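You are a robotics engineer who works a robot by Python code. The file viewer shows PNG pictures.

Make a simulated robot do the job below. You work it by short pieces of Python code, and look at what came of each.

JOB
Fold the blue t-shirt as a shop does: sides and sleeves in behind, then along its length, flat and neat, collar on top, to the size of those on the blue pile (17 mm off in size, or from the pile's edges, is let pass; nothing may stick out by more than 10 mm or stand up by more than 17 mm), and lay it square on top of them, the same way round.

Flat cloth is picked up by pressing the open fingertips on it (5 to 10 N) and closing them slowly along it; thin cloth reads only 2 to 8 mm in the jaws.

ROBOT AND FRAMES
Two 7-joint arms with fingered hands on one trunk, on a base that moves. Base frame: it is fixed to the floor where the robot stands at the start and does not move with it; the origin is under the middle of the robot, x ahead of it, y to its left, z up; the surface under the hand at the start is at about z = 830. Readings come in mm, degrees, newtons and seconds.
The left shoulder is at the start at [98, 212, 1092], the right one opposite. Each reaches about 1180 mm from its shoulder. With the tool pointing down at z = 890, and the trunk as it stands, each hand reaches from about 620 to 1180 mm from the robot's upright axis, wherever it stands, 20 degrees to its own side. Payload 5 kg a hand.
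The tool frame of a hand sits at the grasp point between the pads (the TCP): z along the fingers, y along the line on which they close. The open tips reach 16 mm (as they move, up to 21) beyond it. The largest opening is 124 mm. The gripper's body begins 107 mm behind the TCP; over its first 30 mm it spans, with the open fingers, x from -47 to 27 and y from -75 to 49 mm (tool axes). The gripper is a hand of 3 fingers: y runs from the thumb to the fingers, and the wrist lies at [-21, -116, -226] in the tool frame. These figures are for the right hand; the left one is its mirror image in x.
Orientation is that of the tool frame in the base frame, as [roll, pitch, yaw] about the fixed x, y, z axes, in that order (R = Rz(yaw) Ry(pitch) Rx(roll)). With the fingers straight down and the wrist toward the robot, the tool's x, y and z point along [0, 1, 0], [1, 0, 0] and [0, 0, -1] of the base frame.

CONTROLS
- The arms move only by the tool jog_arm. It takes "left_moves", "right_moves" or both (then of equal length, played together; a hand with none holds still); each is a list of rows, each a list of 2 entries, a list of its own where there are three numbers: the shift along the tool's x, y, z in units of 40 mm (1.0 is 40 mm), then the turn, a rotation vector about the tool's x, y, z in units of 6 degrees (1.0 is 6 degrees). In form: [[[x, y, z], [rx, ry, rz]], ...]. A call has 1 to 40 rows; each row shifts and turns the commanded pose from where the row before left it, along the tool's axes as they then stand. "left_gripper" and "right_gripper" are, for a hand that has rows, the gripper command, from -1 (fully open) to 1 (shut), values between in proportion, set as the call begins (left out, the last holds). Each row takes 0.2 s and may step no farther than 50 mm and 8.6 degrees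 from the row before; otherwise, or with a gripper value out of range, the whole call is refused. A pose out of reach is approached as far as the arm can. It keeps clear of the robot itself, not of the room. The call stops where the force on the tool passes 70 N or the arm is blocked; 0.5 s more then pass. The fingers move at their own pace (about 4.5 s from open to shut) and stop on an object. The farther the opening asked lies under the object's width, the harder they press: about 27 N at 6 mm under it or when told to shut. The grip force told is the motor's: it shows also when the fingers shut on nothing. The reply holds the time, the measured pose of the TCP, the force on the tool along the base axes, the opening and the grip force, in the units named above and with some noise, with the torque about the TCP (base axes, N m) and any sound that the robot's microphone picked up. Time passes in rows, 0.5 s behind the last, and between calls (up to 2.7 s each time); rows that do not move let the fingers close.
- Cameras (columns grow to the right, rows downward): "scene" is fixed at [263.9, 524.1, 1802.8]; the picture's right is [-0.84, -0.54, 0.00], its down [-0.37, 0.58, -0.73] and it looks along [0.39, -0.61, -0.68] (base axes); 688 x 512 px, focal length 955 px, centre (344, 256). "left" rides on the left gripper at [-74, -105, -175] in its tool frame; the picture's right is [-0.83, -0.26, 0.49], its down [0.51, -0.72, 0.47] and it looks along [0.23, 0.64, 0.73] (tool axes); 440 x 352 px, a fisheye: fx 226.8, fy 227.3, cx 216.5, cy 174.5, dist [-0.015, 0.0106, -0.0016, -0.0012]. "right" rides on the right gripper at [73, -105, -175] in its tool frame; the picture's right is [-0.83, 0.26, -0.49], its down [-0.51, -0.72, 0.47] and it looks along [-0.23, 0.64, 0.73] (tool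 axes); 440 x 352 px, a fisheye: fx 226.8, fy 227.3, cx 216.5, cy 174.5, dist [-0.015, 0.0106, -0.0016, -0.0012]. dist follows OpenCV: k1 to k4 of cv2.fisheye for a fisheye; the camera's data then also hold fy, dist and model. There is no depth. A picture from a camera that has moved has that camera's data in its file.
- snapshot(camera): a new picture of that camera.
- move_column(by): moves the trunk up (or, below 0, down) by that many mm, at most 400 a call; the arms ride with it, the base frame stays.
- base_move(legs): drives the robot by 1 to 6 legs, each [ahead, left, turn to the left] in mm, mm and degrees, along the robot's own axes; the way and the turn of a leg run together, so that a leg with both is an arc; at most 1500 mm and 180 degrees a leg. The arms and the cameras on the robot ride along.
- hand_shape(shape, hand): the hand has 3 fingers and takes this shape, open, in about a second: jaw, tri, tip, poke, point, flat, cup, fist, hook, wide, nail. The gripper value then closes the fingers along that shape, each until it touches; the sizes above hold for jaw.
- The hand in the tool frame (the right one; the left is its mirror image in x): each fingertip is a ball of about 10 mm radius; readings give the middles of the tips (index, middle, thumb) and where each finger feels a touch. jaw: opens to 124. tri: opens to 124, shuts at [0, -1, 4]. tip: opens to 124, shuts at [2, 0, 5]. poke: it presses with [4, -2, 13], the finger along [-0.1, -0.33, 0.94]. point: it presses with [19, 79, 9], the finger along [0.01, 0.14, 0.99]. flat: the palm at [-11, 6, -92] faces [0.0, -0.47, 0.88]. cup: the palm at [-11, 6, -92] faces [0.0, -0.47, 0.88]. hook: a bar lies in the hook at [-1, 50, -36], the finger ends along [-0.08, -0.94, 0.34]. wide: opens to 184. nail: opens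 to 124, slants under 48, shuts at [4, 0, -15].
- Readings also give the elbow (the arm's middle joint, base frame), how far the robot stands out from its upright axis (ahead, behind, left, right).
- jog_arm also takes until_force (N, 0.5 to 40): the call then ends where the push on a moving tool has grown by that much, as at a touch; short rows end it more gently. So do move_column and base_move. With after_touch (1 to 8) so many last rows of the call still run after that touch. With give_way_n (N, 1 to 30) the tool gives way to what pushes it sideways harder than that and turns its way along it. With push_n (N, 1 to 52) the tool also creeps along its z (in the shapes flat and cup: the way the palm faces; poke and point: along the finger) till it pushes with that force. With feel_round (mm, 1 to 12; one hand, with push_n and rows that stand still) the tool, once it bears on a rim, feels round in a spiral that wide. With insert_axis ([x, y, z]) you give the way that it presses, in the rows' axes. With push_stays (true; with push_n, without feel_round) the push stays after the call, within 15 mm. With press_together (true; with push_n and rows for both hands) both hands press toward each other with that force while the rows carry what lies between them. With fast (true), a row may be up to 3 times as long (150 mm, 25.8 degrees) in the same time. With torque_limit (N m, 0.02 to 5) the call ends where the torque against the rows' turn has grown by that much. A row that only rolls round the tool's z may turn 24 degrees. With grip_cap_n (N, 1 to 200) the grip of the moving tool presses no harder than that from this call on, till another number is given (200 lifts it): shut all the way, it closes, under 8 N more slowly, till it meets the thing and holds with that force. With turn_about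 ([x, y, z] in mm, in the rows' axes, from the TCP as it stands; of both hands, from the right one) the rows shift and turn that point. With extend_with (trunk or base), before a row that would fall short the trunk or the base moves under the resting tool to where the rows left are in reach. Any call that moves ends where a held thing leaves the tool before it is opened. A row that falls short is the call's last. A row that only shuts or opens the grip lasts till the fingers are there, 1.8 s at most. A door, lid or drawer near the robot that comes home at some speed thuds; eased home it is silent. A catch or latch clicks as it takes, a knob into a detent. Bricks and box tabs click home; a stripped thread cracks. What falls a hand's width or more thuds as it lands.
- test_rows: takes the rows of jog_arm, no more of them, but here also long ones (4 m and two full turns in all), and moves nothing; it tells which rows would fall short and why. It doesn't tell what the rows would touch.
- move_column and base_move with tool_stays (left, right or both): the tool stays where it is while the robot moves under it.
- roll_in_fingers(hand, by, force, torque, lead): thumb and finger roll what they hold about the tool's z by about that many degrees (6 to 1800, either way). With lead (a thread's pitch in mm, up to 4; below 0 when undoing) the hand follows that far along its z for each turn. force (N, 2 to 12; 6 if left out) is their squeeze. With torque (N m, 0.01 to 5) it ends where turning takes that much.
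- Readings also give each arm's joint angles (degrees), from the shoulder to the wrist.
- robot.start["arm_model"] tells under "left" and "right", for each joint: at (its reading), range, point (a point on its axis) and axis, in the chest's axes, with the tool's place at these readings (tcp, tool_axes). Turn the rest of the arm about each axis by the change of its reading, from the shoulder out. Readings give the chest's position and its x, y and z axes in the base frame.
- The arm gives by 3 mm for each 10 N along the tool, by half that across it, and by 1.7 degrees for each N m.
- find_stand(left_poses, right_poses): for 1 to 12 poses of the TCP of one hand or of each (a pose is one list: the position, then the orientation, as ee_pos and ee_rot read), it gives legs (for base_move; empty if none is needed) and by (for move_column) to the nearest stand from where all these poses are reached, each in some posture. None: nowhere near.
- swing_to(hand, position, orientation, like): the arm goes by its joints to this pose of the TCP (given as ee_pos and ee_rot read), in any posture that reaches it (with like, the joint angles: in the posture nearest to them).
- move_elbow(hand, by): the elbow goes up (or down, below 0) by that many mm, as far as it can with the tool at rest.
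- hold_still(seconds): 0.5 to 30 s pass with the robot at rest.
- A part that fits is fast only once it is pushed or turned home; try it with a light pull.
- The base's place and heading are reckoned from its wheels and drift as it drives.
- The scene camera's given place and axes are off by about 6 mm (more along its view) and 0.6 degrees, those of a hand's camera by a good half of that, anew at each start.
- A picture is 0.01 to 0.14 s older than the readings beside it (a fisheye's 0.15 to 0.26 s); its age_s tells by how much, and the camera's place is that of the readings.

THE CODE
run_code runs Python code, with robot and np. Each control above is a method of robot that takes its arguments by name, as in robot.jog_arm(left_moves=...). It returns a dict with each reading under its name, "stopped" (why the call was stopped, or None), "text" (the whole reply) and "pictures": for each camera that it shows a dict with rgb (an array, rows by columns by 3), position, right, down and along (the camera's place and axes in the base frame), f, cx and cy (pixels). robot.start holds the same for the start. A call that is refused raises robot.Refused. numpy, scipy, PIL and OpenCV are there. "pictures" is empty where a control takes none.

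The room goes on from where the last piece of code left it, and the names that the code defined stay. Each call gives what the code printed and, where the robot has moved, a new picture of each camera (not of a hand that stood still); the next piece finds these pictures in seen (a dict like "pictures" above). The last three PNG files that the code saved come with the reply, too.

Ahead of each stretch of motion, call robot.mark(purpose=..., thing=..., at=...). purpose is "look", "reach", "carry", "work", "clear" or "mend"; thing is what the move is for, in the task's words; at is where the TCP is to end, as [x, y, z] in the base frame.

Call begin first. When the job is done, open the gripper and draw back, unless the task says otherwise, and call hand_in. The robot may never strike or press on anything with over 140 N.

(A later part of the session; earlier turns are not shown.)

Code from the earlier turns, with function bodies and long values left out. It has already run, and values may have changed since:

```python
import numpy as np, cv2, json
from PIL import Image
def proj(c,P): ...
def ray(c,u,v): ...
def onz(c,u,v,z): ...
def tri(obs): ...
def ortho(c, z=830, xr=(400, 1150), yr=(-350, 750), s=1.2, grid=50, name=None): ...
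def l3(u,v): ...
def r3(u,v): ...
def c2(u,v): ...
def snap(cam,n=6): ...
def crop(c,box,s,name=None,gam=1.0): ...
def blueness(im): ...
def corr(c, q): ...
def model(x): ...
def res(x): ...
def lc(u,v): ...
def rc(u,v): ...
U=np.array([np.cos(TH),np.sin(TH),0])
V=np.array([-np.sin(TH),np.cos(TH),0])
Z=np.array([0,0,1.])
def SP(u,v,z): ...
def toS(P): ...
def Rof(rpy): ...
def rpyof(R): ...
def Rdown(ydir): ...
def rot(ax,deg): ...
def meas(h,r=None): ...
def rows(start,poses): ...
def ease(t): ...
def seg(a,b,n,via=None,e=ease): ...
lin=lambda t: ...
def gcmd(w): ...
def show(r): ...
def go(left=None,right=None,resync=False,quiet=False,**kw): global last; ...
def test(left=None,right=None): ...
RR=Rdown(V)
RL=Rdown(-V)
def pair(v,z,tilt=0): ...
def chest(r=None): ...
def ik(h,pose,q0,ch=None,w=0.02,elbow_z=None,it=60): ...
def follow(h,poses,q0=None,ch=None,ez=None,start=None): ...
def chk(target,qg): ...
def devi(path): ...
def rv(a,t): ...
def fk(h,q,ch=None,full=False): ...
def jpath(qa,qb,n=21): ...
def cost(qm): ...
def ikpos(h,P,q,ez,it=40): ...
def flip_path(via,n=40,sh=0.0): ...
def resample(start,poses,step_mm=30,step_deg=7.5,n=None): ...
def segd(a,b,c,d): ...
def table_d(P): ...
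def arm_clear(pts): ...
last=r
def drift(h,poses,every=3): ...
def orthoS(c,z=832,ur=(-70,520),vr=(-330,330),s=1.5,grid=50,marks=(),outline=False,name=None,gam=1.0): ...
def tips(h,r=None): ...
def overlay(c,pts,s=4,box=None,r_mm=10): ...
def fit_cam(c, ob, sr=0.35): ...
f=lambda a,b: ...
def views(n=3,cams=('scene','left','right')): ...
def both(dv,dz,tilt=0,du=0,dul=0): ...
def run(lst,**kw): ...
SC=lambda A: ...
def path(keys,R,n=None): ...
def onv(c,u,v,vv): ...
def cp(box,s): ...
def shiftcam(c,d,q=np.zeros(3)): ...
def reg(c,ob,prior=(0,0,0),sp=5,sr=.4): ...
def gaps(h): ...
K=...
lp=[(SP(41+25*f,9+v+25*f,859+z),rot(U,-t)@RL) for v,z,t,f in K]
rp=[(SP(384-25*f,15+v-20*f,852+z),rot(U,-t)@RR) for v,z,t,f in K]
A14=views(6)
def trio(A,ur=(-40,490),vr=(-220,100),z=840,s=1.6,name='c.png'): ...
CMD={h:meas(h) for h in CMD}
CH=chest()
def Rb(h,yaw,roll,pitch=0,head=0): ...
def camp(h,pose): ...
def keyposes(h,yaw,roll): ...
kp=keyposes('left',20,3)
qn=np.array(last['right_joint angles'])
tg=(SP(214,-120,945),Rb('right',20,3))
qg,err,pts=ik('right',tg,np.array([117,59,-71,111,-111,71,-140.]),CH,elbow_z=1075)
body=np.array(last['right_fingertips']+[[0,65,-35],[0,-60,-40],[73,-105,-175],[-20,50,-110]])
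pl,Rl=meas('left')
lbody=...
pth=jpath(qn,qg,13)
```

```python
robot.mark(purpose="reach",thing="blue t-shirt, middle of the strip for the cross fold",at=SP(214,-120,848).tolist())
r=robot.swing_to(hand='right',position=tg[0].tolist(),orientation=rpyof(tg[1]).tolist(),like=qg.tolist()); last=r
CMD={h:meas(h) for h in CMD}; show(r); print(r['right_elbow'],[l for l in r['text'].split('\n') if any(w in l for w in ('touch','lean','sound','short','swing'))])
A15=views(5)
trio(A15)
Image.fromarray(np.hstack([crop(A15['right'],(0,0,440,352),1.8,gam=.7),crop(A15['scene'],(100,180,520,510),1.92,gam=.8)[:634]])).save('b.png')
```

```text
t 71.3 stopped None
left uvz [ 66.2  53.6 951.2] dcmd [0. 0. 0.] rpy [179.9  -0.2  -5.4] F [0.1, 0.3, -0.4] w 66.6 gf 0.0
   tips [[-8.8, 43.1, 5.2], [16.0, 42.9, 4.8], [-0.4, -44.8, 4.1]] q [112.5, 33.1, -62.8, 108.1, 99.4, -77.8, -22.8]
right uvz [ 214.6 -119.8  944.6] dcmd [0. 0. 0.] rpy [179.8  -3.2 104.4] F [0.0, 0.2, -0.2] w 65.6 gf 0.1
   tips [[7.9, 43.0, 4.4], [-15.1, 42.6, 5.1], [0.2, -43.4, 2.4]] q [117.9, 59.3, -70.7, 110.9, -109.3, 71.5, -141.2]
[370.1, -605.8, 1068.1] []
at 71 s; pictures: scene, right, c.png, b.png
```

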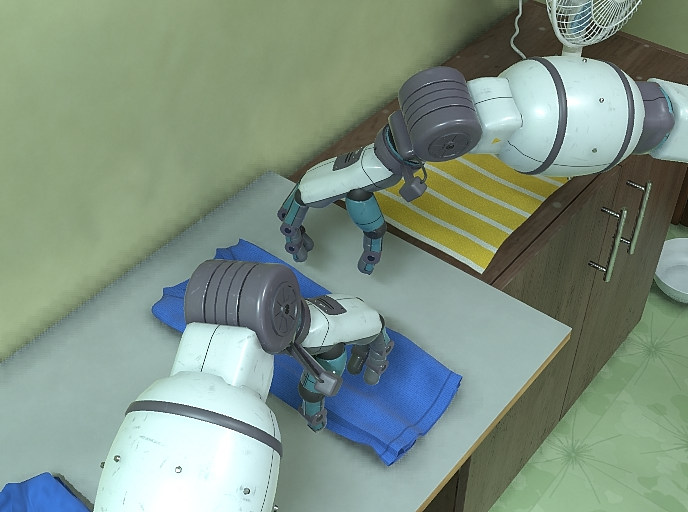

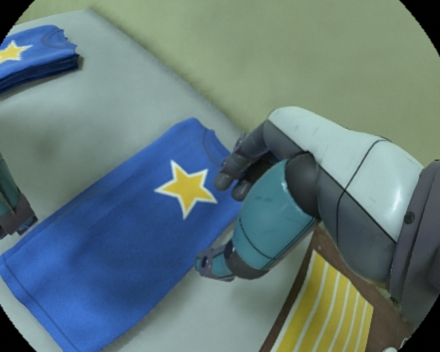

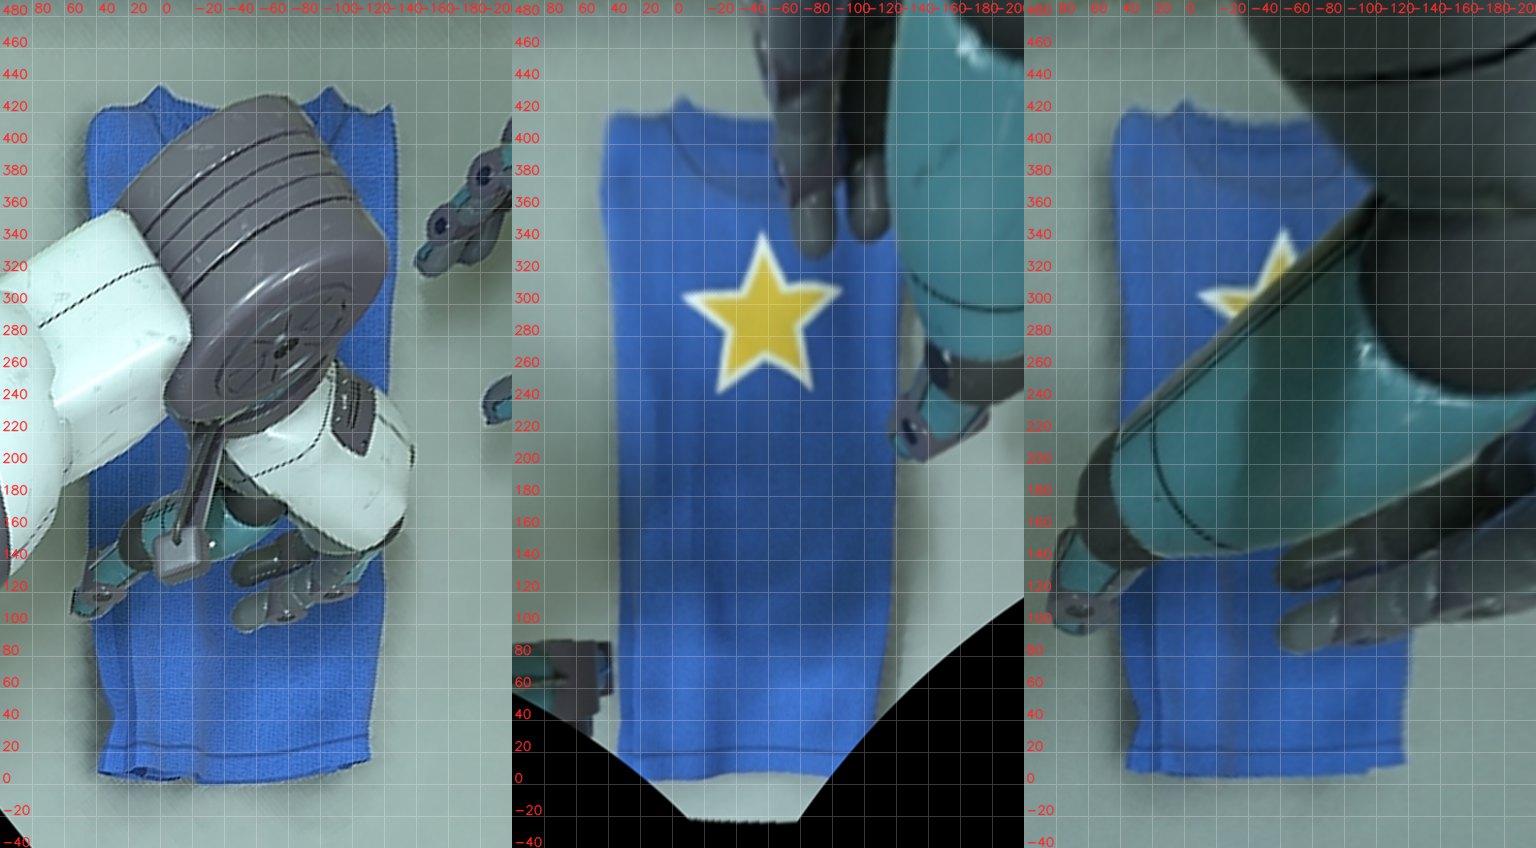

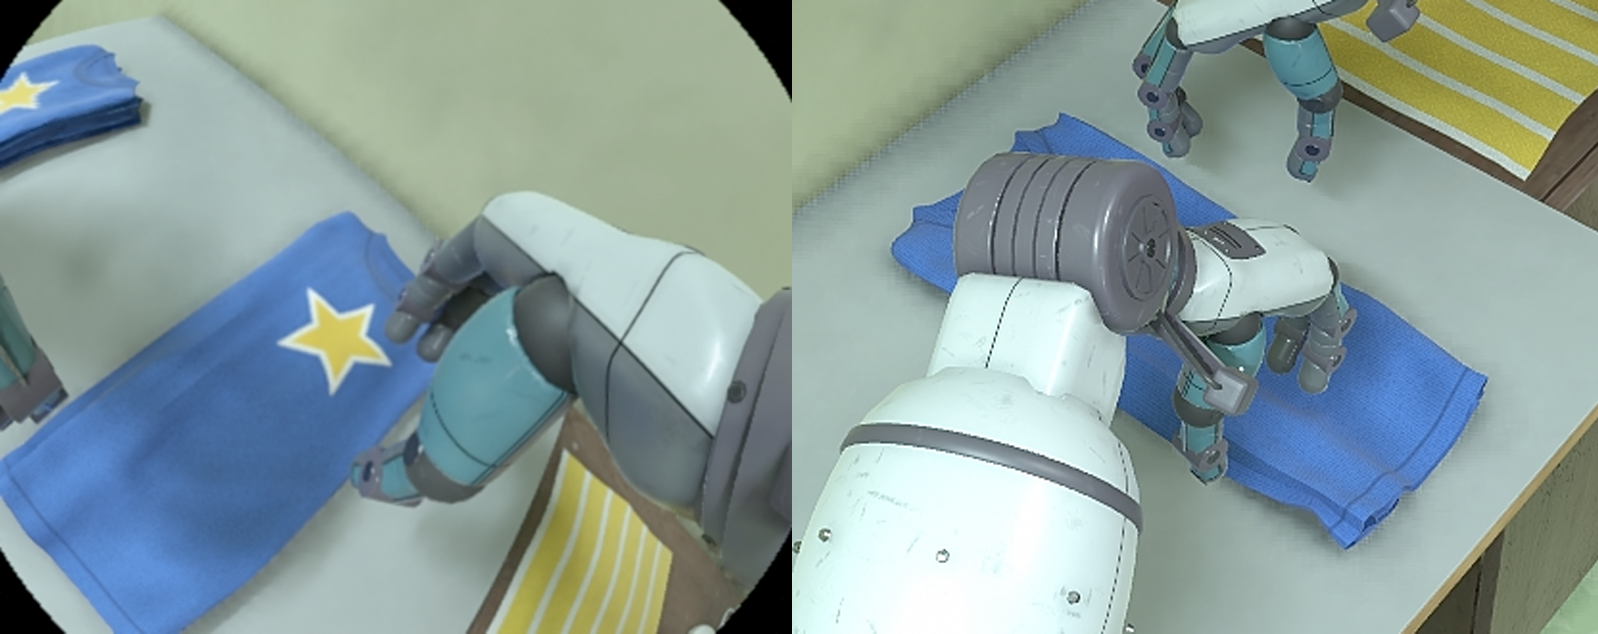

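```python
RbR=Rb('right',20,3); RbL=Rb('left',20,3)
rt=(SP(212,-118,872),RbR); lt=(SP(217,11,877),RbL)
lp=seg(CMD['left'],lt,13,via=SP(200,45,950)); rp=seg(CMD['right'],rt,13)
print(min(np.linalg.norm(camp('left',a)-camp('right',b)) for a,b in zip(lp,rp)))
dn=lambda p,d:(p[0]-Z*d,p[1])
r=robot.test_rows(left_moves=rows(CMD['left'],lp+[dn(lt,26)]),right_moves=rows(CMD['right'],rp+[dn(rt,26)])); print(r['text'])
if 'every row is in reach' in r['text']:
    robot.mark(purpose="reach",thing="blue t-shirt, middle of the strip for the cross fold",at=SP(217,11,852).tolist())
    r=go(lp,rp,left_gripper=gcmd(68),right_gripper=gcmd(68))
    print([l for l in r['text'].split('\n') if any(w in l for w in ('touch','lean','sound','short','left the'))])
    A16=views(5)
    mk=[toS(t) for h in ('left','right') for t in tips(h)]
    Image.fromarray(np.hstack([orthoS(A16['left'],z=844,ur=(-20,460),vr=(-200,100),s=2.2,grid=20,marks=mk),orthoS(A16['right'],z=838,ur=(-20,460),vr=(-200,100),s=2.2,grid=20,marks=mk)])).save('a.png')
```

```text
80.38591487982326
every row is in reach
left fingertips at the last pose, as now bent (base frame): [[822.0, -129.0, 846.0], [833.0, -107.0, 845.0], [748.0, -83.0, 847.0]]
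right fingertips at the last pose, as now bent (base frame): [[809.0, -212.0, 841.0], [815.0, -234.0, 840.0], [727.0, -241.0, 843.0]]
t 74.5 stopped None
left uvz [216.3  10.9 877.2] dcmd [-0.7 -0.   0.2] rpy [180.    3.2  64.1] F [0.2, 0.2, -0.4] w 67.7 gf 0.0
   tips [[-9.0, 44.0, 4.5], [16.0, 42.9, 4.8], [-0.5, -44.8, 4.0]] q [113.6, 24.8, -73.4, 100.5, 55.9, -75.5, 48.5]
right uvz [ 211.8 -118.6  872.1] dcmd [-0.2 -0.6  0.1] rpy [-179.9   -2.8  104.3] F [-0.3, 0.0, 0.1] w 66.9 gf 0.1
   tips [[8.0, 43.9, 4.4], [-15.3, 44.3, 5.2], [0.2, -43.4, 2.4]] q [112.4, 59.9, -72.7, 112.1, -114.9, 66.8, -139.5]
[]
at 75 s; pictures: scene, right, left, a.png
```

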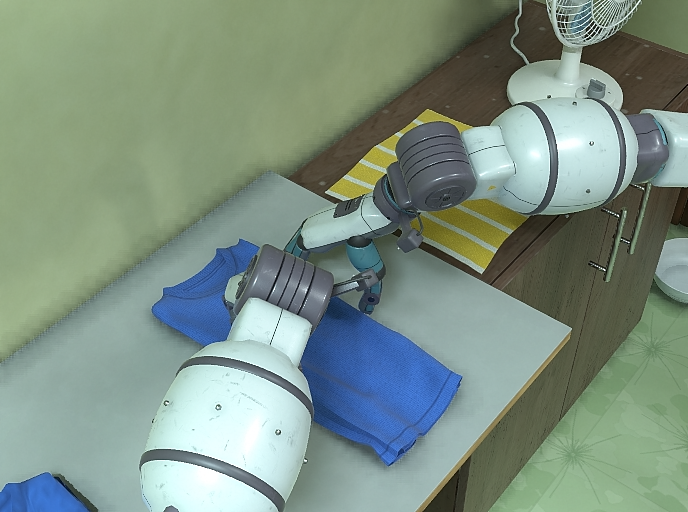

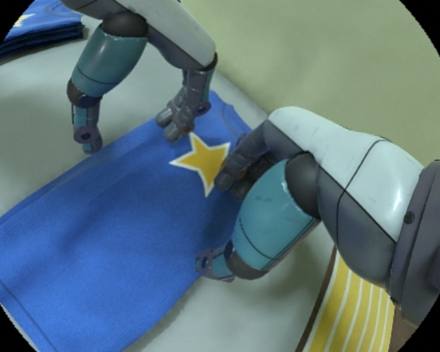

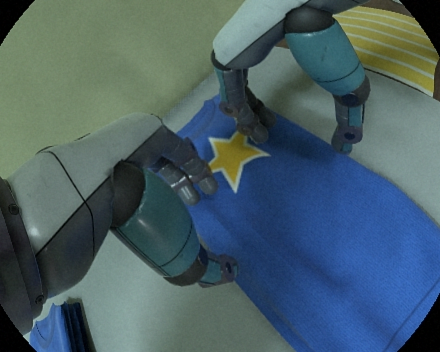

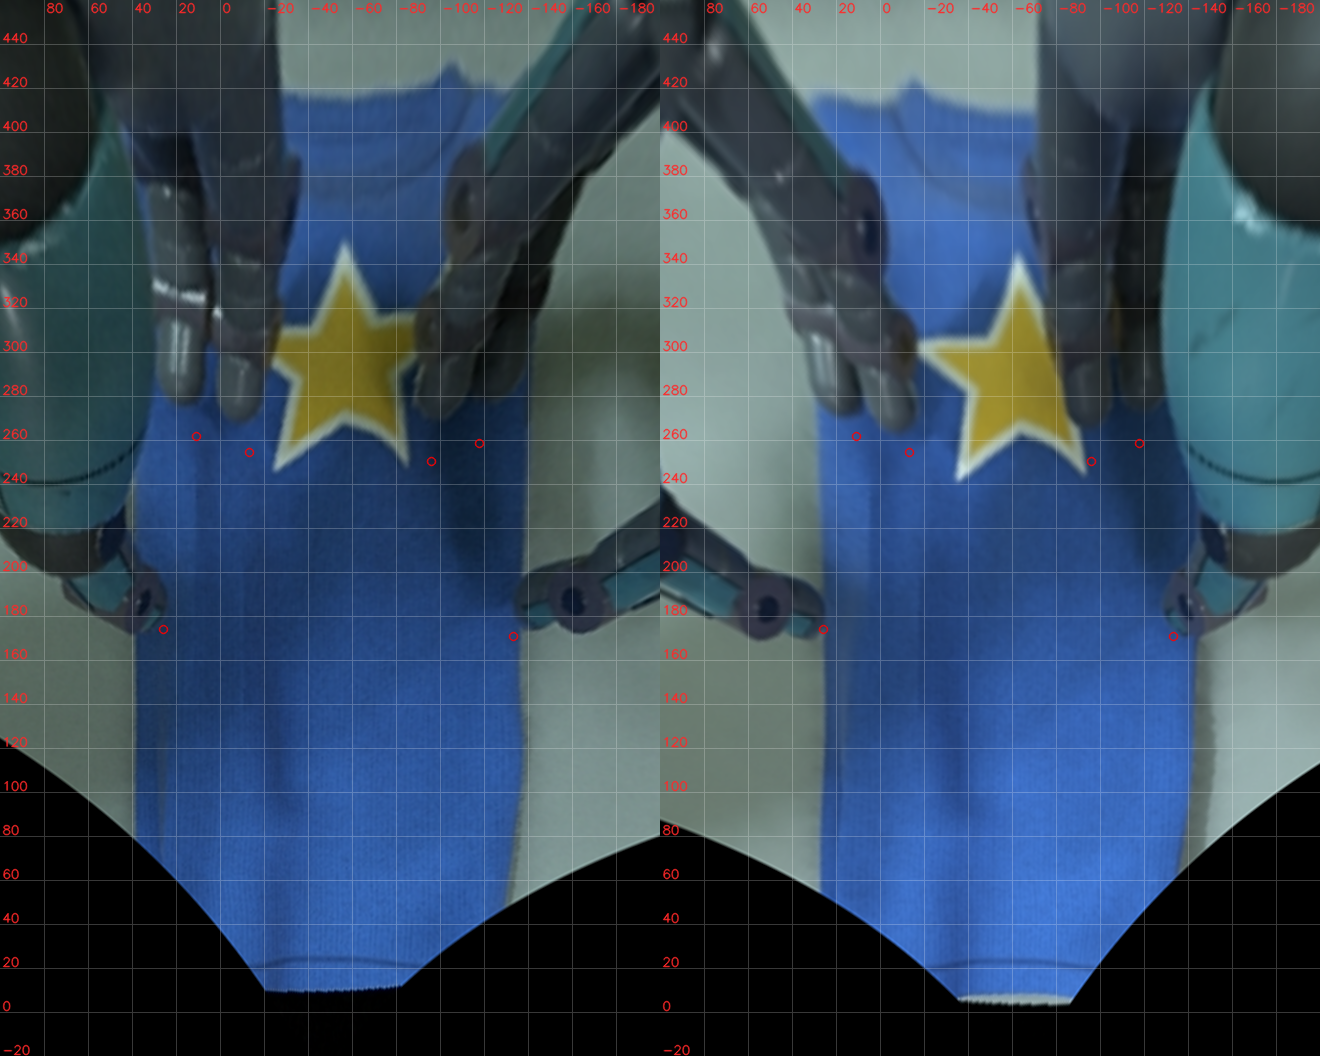

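```python
CMD={h:meas(h) for h in CMD}
rt=(SP(209,-117,862),Rb('right',20,3,2.5)); lt=(SP(214,10,867),Rb('left',20,3,2))
r=go(seg(CMD['left'],lt,2,e=lin)+[lt]*8,seg(CMD['right'],rt,2,e=lin)+[rt]*8,push_n=9,resync=True)
print(r['left_torque'],r['right_torque'])
```

```text
t 76.7 stopped None
left uvz [213.5   8.6 850.3] dcmd [ -0.7  -1.3 -16.7] rpy [178.7   2.1  64.4] F [0.7, -0.1, 8.7] w 67.7 gf 0.0
   tips [[-9.0, 44.0, 4.5], [16.6, 44.3, 5.5], [-0.4, -44.6, 3.3]] q [111.5, 24.9, -74.6, 101.6, 51.6, -74.4, 50.0]
right uvz [ 208.9 -115.9  843.8] dcmd [  0.1   1.1 -18.2] rpy [178.3  -2.2 104.5] F [1.2, 0.1, 9.5] w 68.3 gf 0.0
   tips [[8.0, 43.9, 4.4], [-16.4, 43.5, 4.8], [0.1, -44.5, 3.5]] q [109.6, 60.3, -73.4, 113.4, -119.6, 63.8, -137.6]
[0.07, 0.29, 0.0] [-0.13, 0.37, 0.01]
at 77 s; pictures: scene, right, left
```

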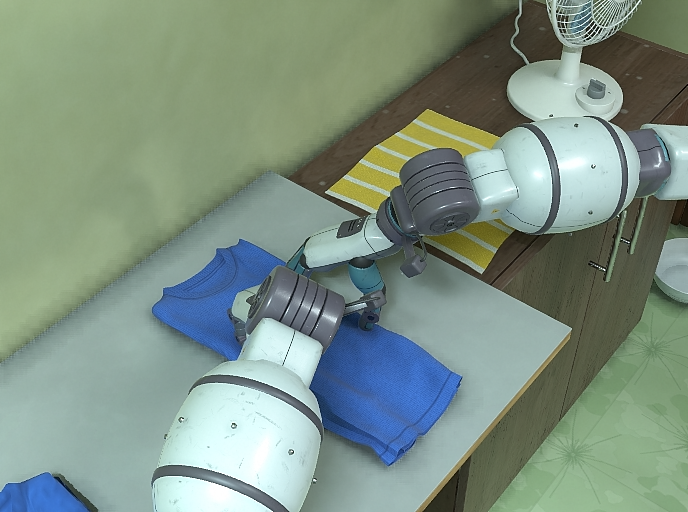

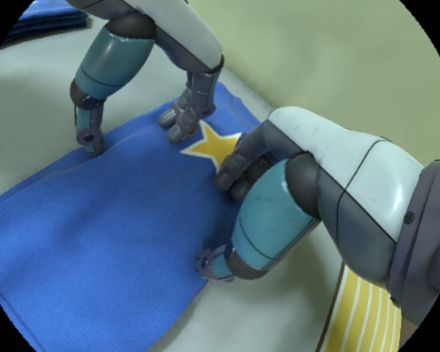

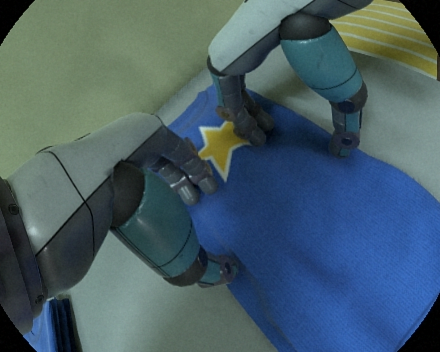

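```python
robot.mark(purpose="work",thing="blue t-shirt, pinch across the middle",at=SP(238,-112,844).tolist())
pl,_=CMD['left']; pr,_=CMD['right']
lp=[];rp=[]
for i in range(16):
    f=min(1,(i+1)/12); g=min(1,(i+1)/3)
    lp.append((pl+U*30*f-V*4*f,Rb('left',20,3,2-1.3*g))); rp.append((pr+U*30*f+V*4*f,Rb('right',20,3,2.5-1.6*g)))
r=go(lp,rp,push_n=9,left_gripper=1,right_gripper=1,resync=True)
print(gaps('left'),gaps('right'))
A17=views()
Image.fromarray(np.hstack([crop(A17['right'],(0,40,300,352),2.6,gam=.7),crop(A17['left'],(140,40,440,352),2.6,gam=.7)])).save('a.png')
crop(A17['scene'],(120,200,500,490),3,'b.png',.85);
```

```text
t 80.4 stopped None
left uvz [243.4   3.5 850.9] dcmd [-0.2 -1.1  0.6] rpy [178.7   3.2  64.4] F [-0.9, -2.6, 8.3] w 0.0 gf 26.8
   tips [[-8.1, 2.1, 4.7], [15.6, 2.7, 4.2], [0.8, -20.2, 4.9]] q [111.4, 22.9, -73.7, 96.2, 52.7, -72.4, 47.0]
right uvz [ 238.  -110.5  843.1] dcmd [-0.8  1.5 -0.7] rpy [178.5  -2.7 104.5] F [-2.2, 2.7, 8.4] w 0.0 gf 26.6
   tips [[7.9, 5.7, 4.9], [-16.1, 4.0, 5.2], [0.2, -16.6, 4.1]] q [109.9, 57.5, -73.2, 108.4, -118.4, 63.3, -140.1]
[24.  27.3] [23.6 26.3]
at 81 s; pictures: scene, right, left, a.png, b.png
```

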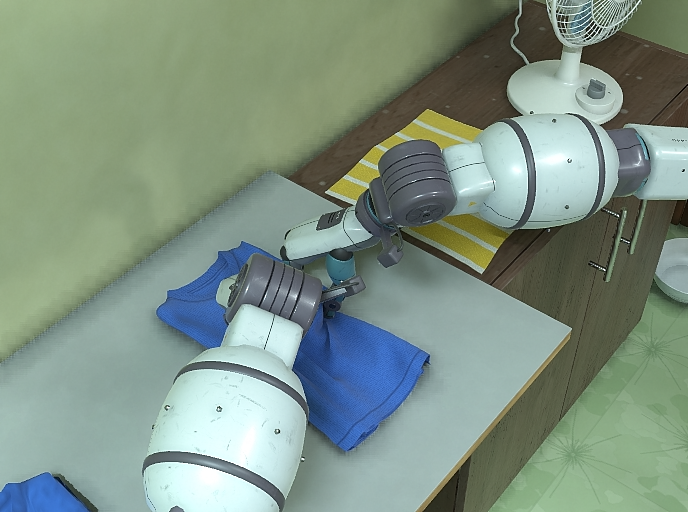

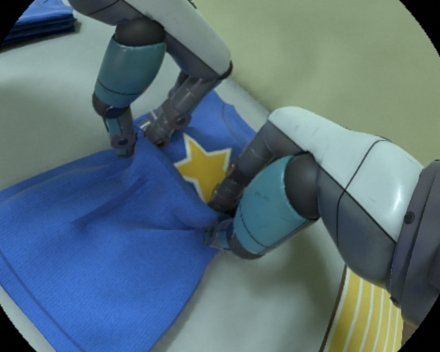

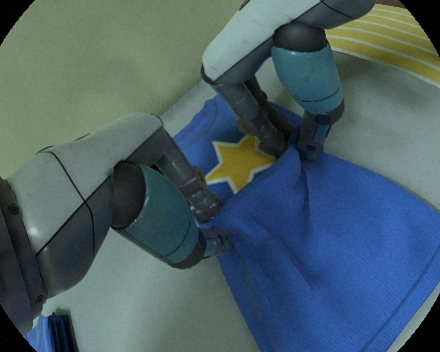

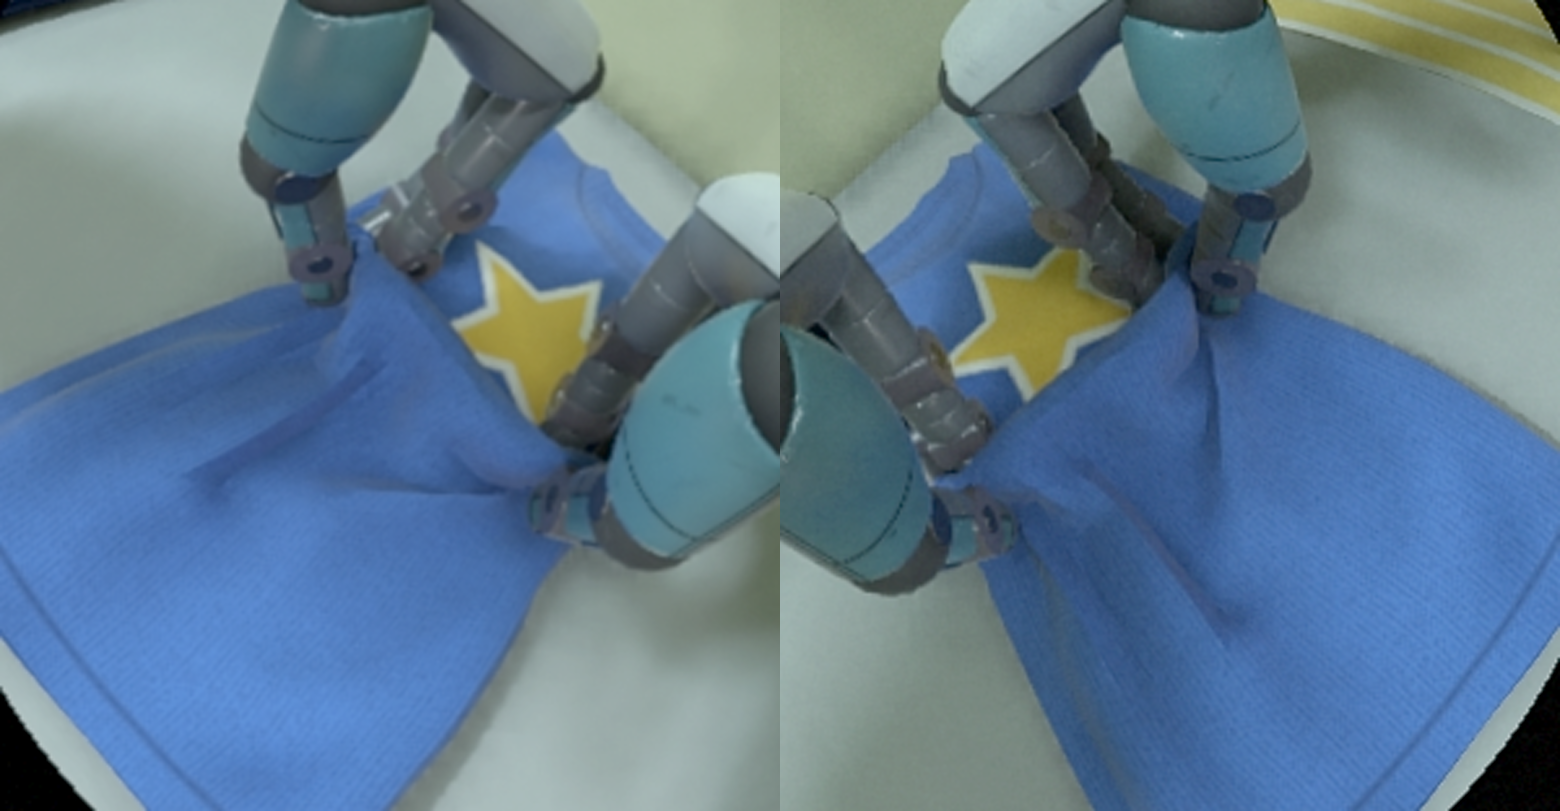

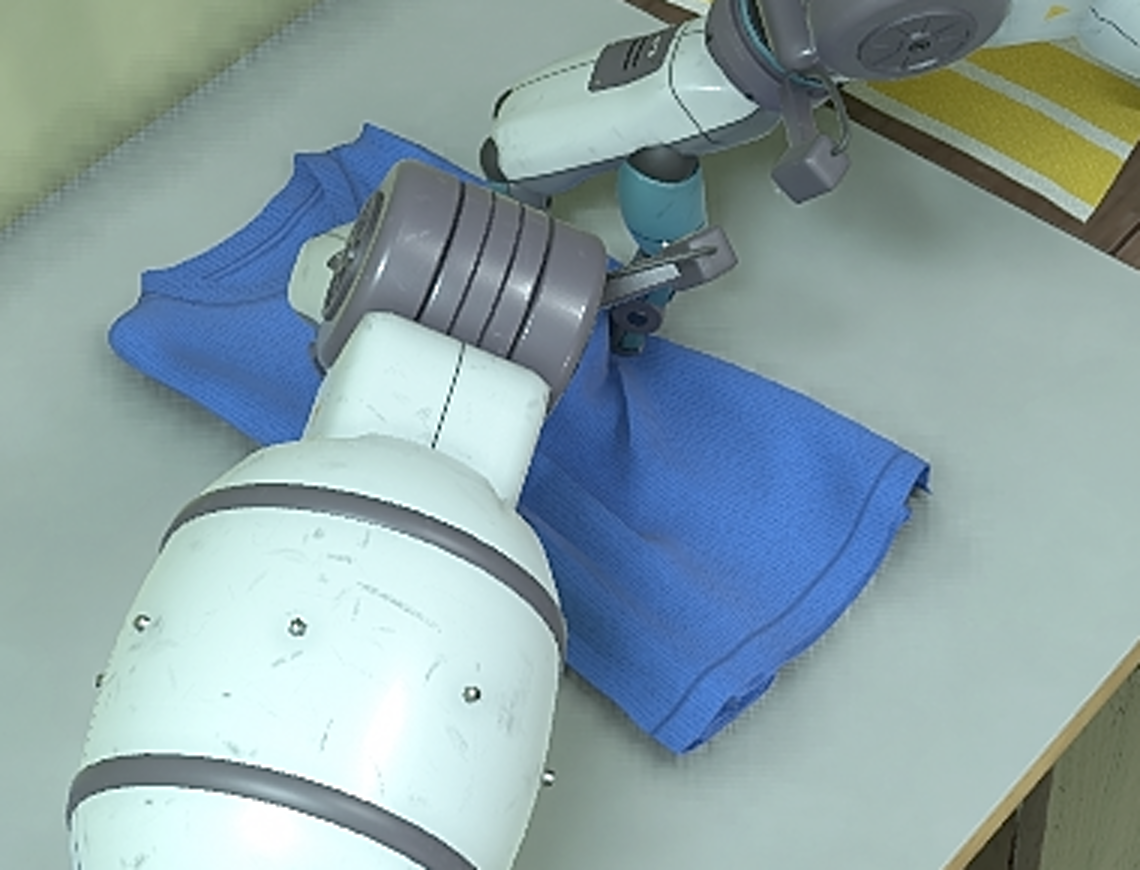

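```python
robot.mark(purpose="work",thing="blue t-shirt, lift the middle so both halves hang",at=SP(365,-110,1065).tolist())
G={h:toS(CMD[h][0]) for h in CMD}; G['left'][1]+=.5; G['right'][1]-=.5
RbL=Rb('left',20,3,.7); RbR=Rb('right',20,3,.9)
def run2(lst,**kw):
    lp=[(SP(G['left'][0]+a,G['left'][1],G['left'][2]+b),RbL) for a,b in lst]; rp=[(SP(G['right'][0]+a,G['right'][1],G['right'][2]+b),RbR) for a,b in lst]
    r=go(lp,rp,**kw); ex=[l for l in r['text'].split('\n') if any(w in l for w in ('touch','lean','sound','short','left the'))]
    if ex: print(ex)
    return r
r=run2([(0,6),(3,15),(9,27),(18,40)],quiet=True)
print(gaps('left'),gaps('right'),r['left_finger_force'],r['right_finger_force'])
if min(r['left_finger_force'],r['right_finger_force'])>15 and gaps('left').max()>18 and gaps('right').max()>18:
    r=run2([(29,53),(42,67),(55,81),(68,95),(81,109),(93,124),(103,139),(112,154),(118,169),(122,184),(124,198),(125,210),(125,219),(125,224)])
A18=views()
crop(A18['scene'],(40,60,500,490),2.6,'a.png',.85)
Image.fromarray(np.hstack([crop(A18['right'],(0,40,300,352),2.6,gam=.7),crop(A18['left'],(140,40,440,352),2.6,gam=.7)])).save('b.png')
```

```text
[21.9 26.8] [23.3 26.4] 26.1 26.5
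t 85.3 stopped None
left uvz [ 369.4    3.3 1069.1] dcmd [ 0.9 -0.9 -5.8] rpy [179.2   2.4  64.3] F [0.0, -0.3, -0.5] w 0.0 gf 26.9
   tips [[-8.1, 2.1, 4.7], [17.0, 2.0, 4.2], [-0.4, -18.4, 3.6]] q [128.1, 10.0, -66.3, 64.8, 66.2, -78.0, 27.2]
right uvz [ 364.3 -111.1 1061.7] dcmd [ 1.3 -0.2 -5.4] rpy [179.1  -2.6 104.4] F [-0.2, 0.8, -0.3] w 0.0 gf 27.6
   tips [[10.8, 5.0, 4.7], [-15.6, 2.7, 4.8], [0.9, -16.1, 3.7]] q [127.4, 43.4, -68.4, 80.8, -104.8, 76.6, -157.3]
at 87 s; pictures: scene, right, left, a.png, b.png
```

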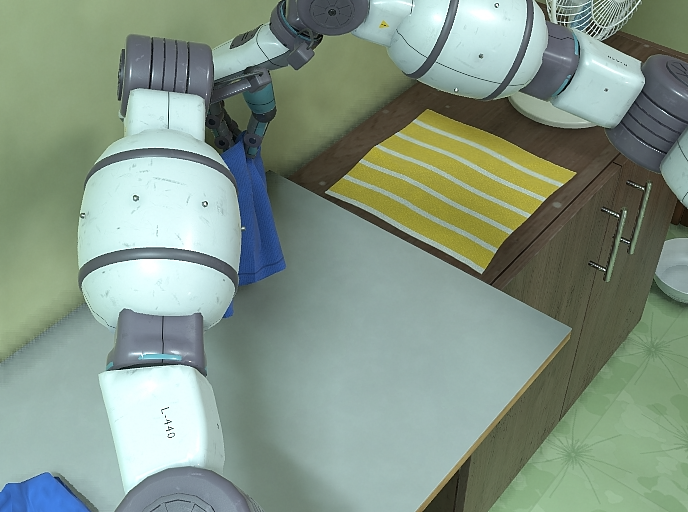

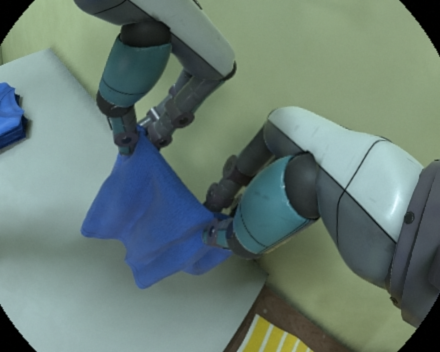

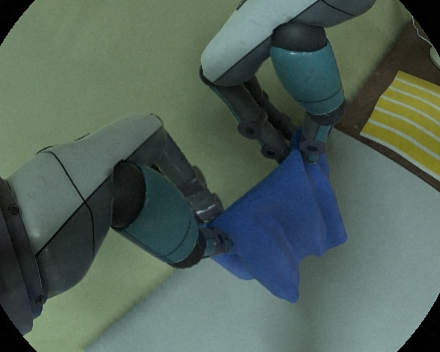

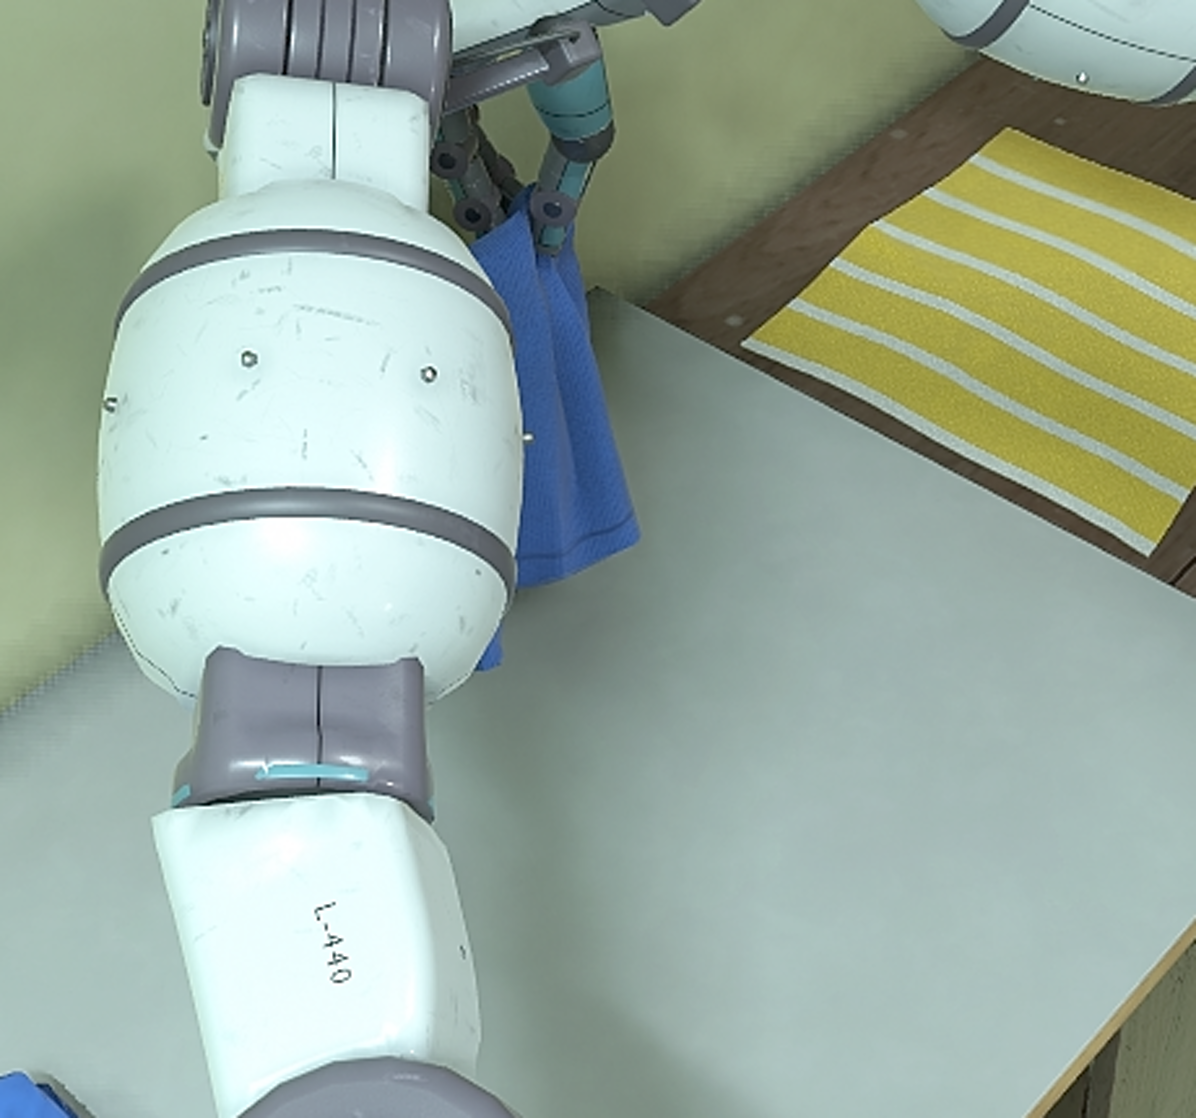

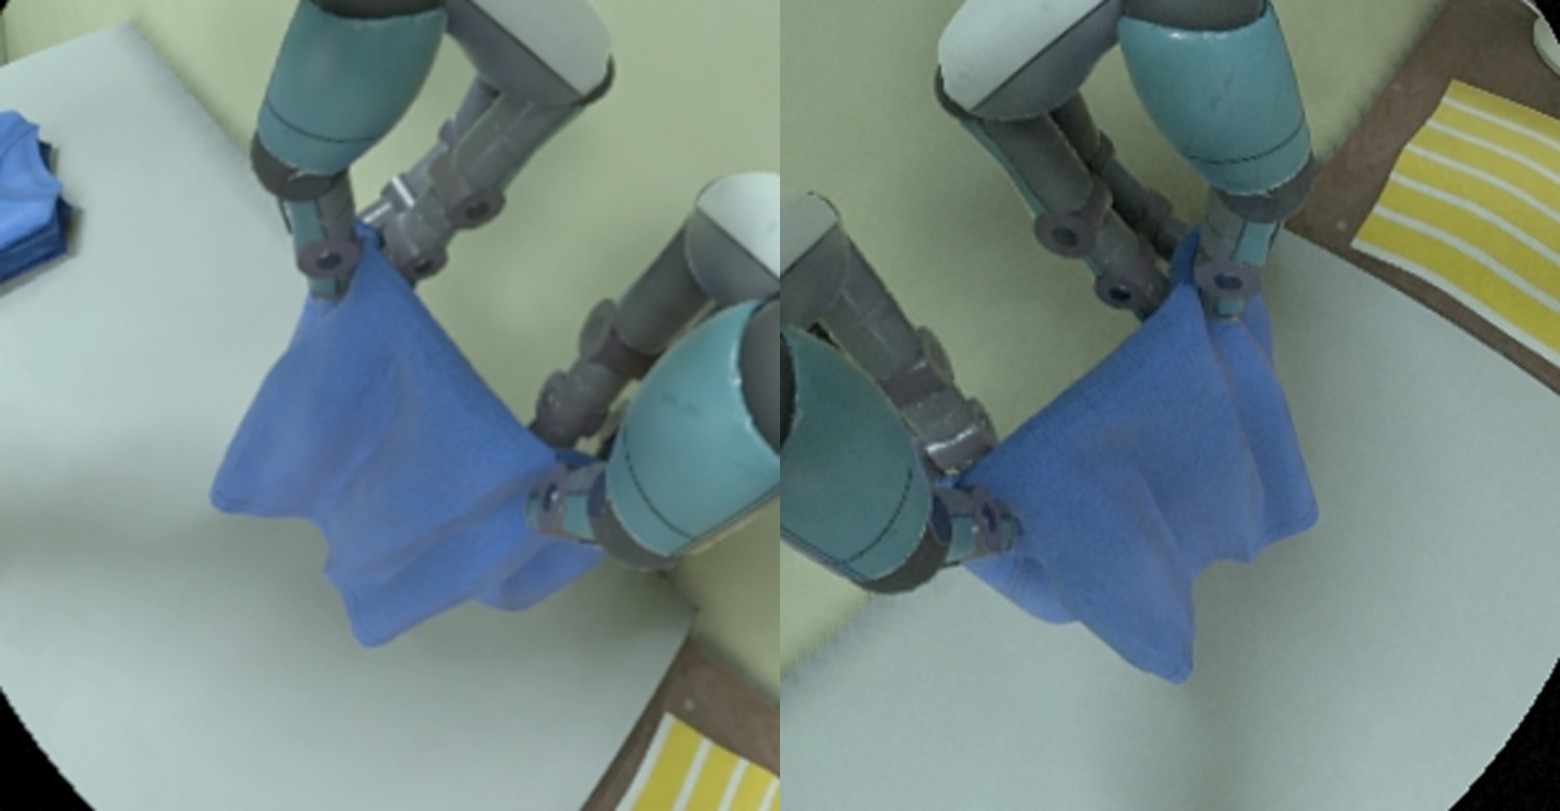

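```python
A18=views(10)
def enh(c,box,s):
    a=c['rgb'][box[1]:box[3],box[0]:box[2]].astype(float); a=cv2.resize(a,None,fx=s,fy=s,interpolation=cv2.INTER_CUBIC)
    m=blueness(np.clip(a,0,255))>.25; g=a.mean(2); lo,hi=np.percentile(g[m],[1,99.5])
    out=np.clip(a,0,255).copy(); gg=np.clip((g-lo)/(hi-lo),0,1)*220+20; out[m]=np.stack([gg*.8,gg*.9,gg],-1)[m]
    return out.astype(np.uint8)
Image.fromarray(enh(A18['right'],(70,120,250,300),6)).save('a.png')
Image.fromarray(enh(A18['left'],(190,120,370,310),6)).save('b.png')
Image.fromarray(enh(A18['scene'],(200,120,310,330),6)).save('c.png')
```

```text
at 87 s; pictures: a.png, b.png, c.png
```

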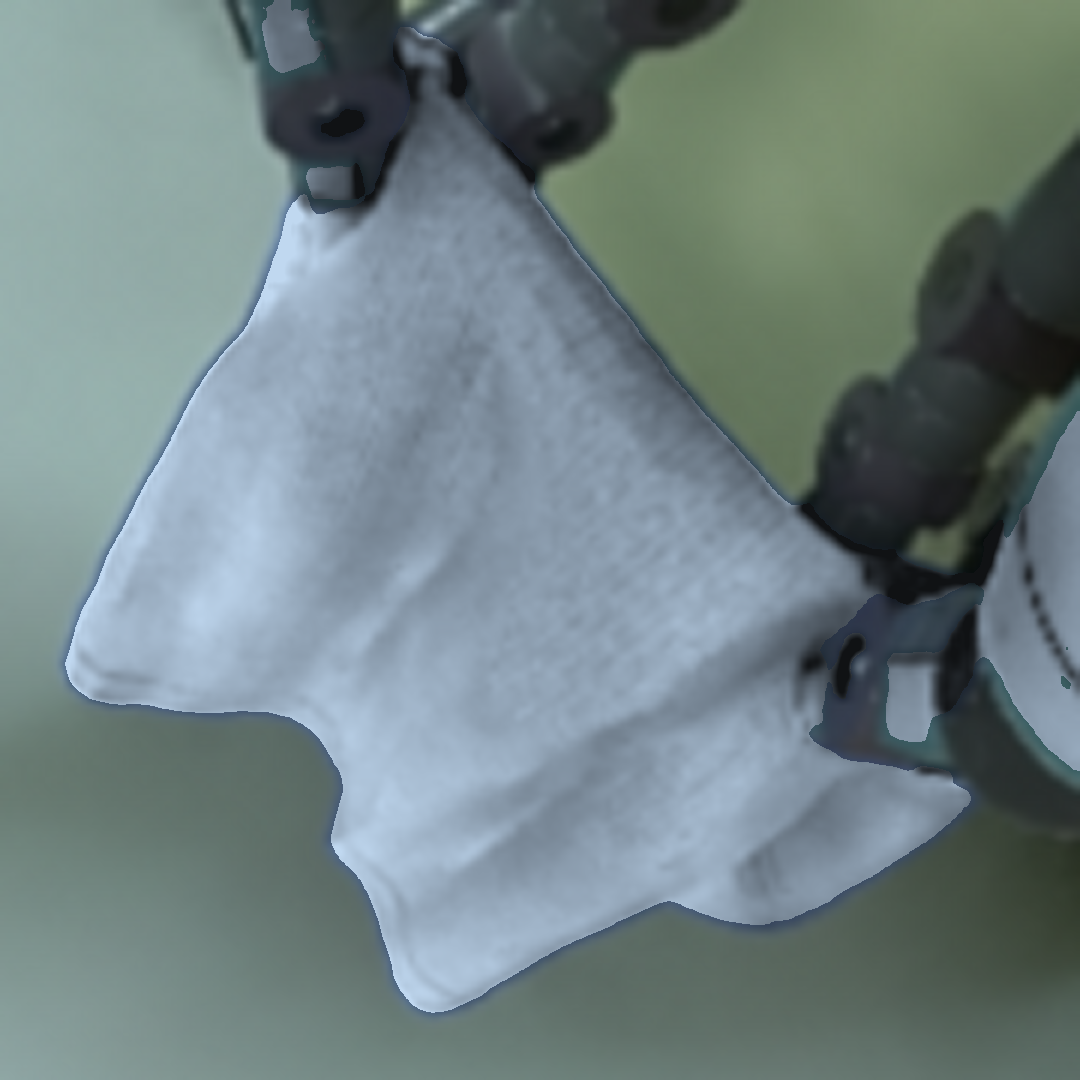

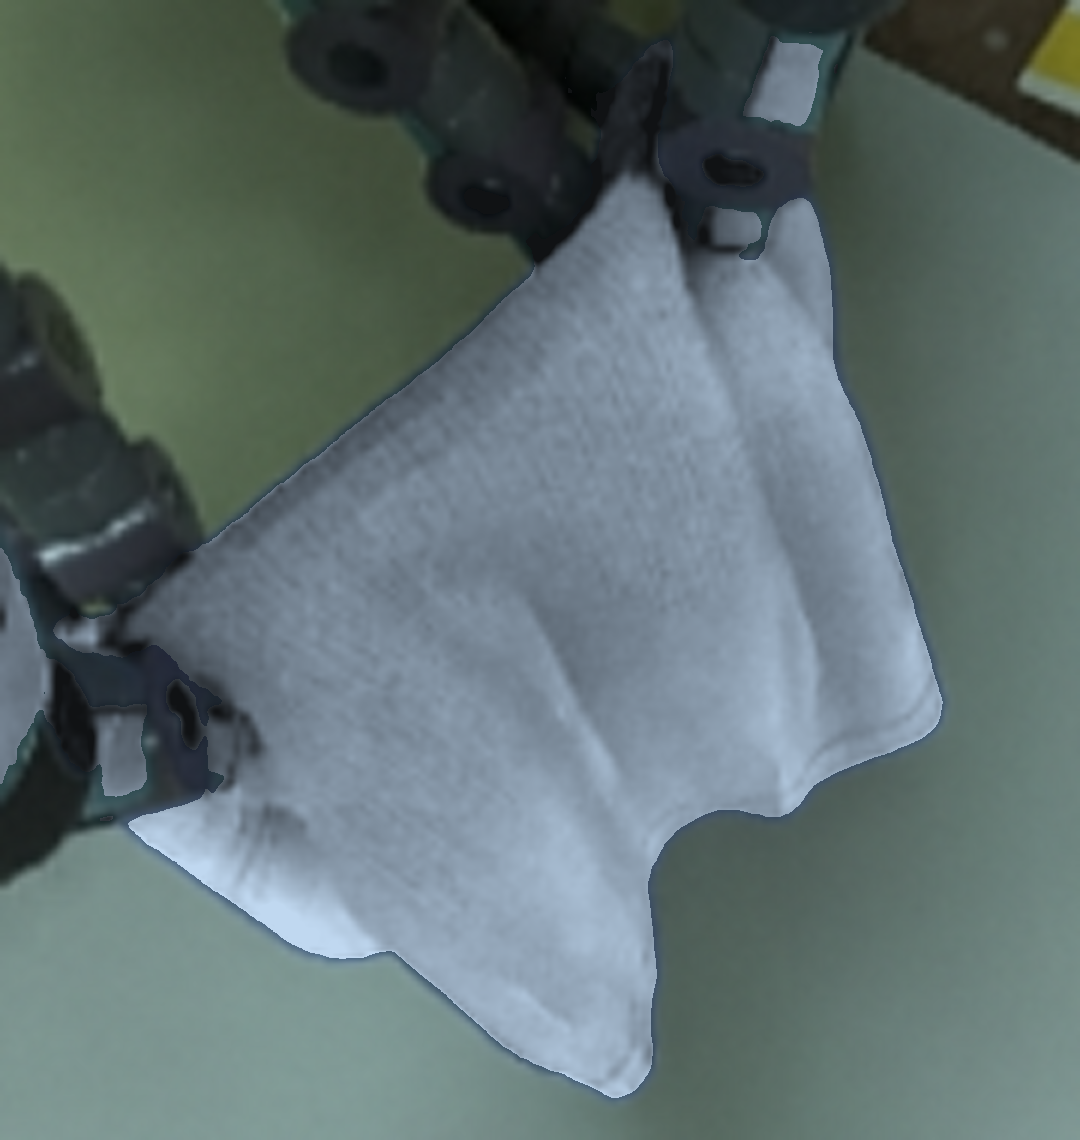

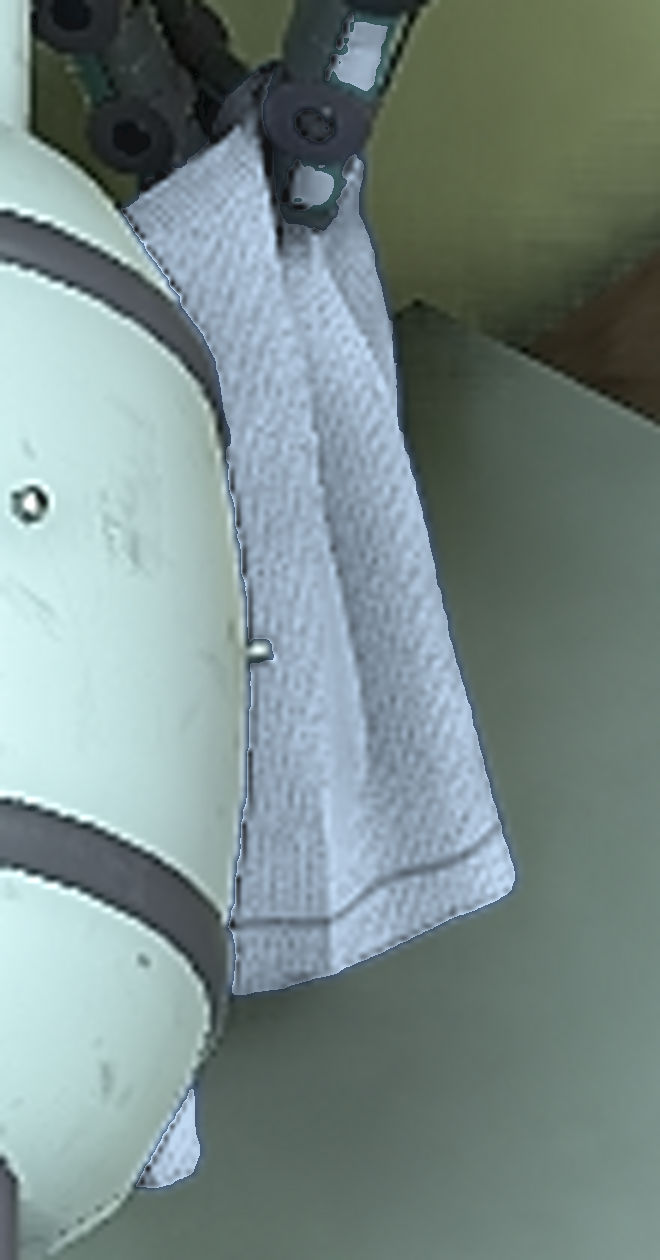

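```python
fr=cp((70,120),6); fl=cp((190,120),6); fs=cp((200,120),6)
rc_=shiftcam(A18['right'],(1,6,3)); lc_=shiftcam(A18['left'],(-5,-1,-4)); sc=SC(A18)
for nm,a,b,c_ in (('hemL',(72,685),(625,1095),(192,1180)),('hemR',(428,1012),(938,725),(514,886)),('bump',(331,845),(785,816),(335,973))):
    P,e=tri([(rc_,*fr(*a)),(lc_,*fl(*b)),(sc,*fs(*c_))]); print(nm,toS(P),e)
P,e=tri([(rc_,*fr(325,740)),(lc_,*fl(675,832))]); print('valley',toS(P),e)
for z in (870,890,910): print(z,'shR',toS(onz(rc_,*fr(770,925),z)),'shL',toS(onz(lc_,*fl(330,958),z)))
for nm,p in dict(NR=(711,211),NL=(737,384),FR=(900,180),FL=(935,362),pkR=(929,216),pkL=(944,312)).items(): print(nm,toS([p[0],p[1],861]))
```

```text
hemL [281.8  14.  895.1] [4.4, 4.8, 0.7]
hemR [ 291.9 -104.5  888.8] [5.2, 6.1, 2.0]
bump [306.7 -59.8 886.2] [3.8, 5.2, 2.0]
valley [326.  -38.8 880.3] [4.5, 4.5]
870 shR [ 386.5 -164.3  870. ] shL [367.3  54.9 870. ]
890 shR [ 378.7 -159.8  890. ] shL [360.6  50.7 890. ]
910 shR [ 370.8 -155.2  910. ] shL [353.8  46.4 910. ]
NR [109.6 314.7 861. ]
NL [118.6 489.4 861. ]
FR [300.8 302.4 861. ]
FL [317.8 486.9 861. ]
pkR [326.1 341.  861. ]
pkL [331.6 438.1 861. ]
at 87 s; pictures: none, as the robot has not moved
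```

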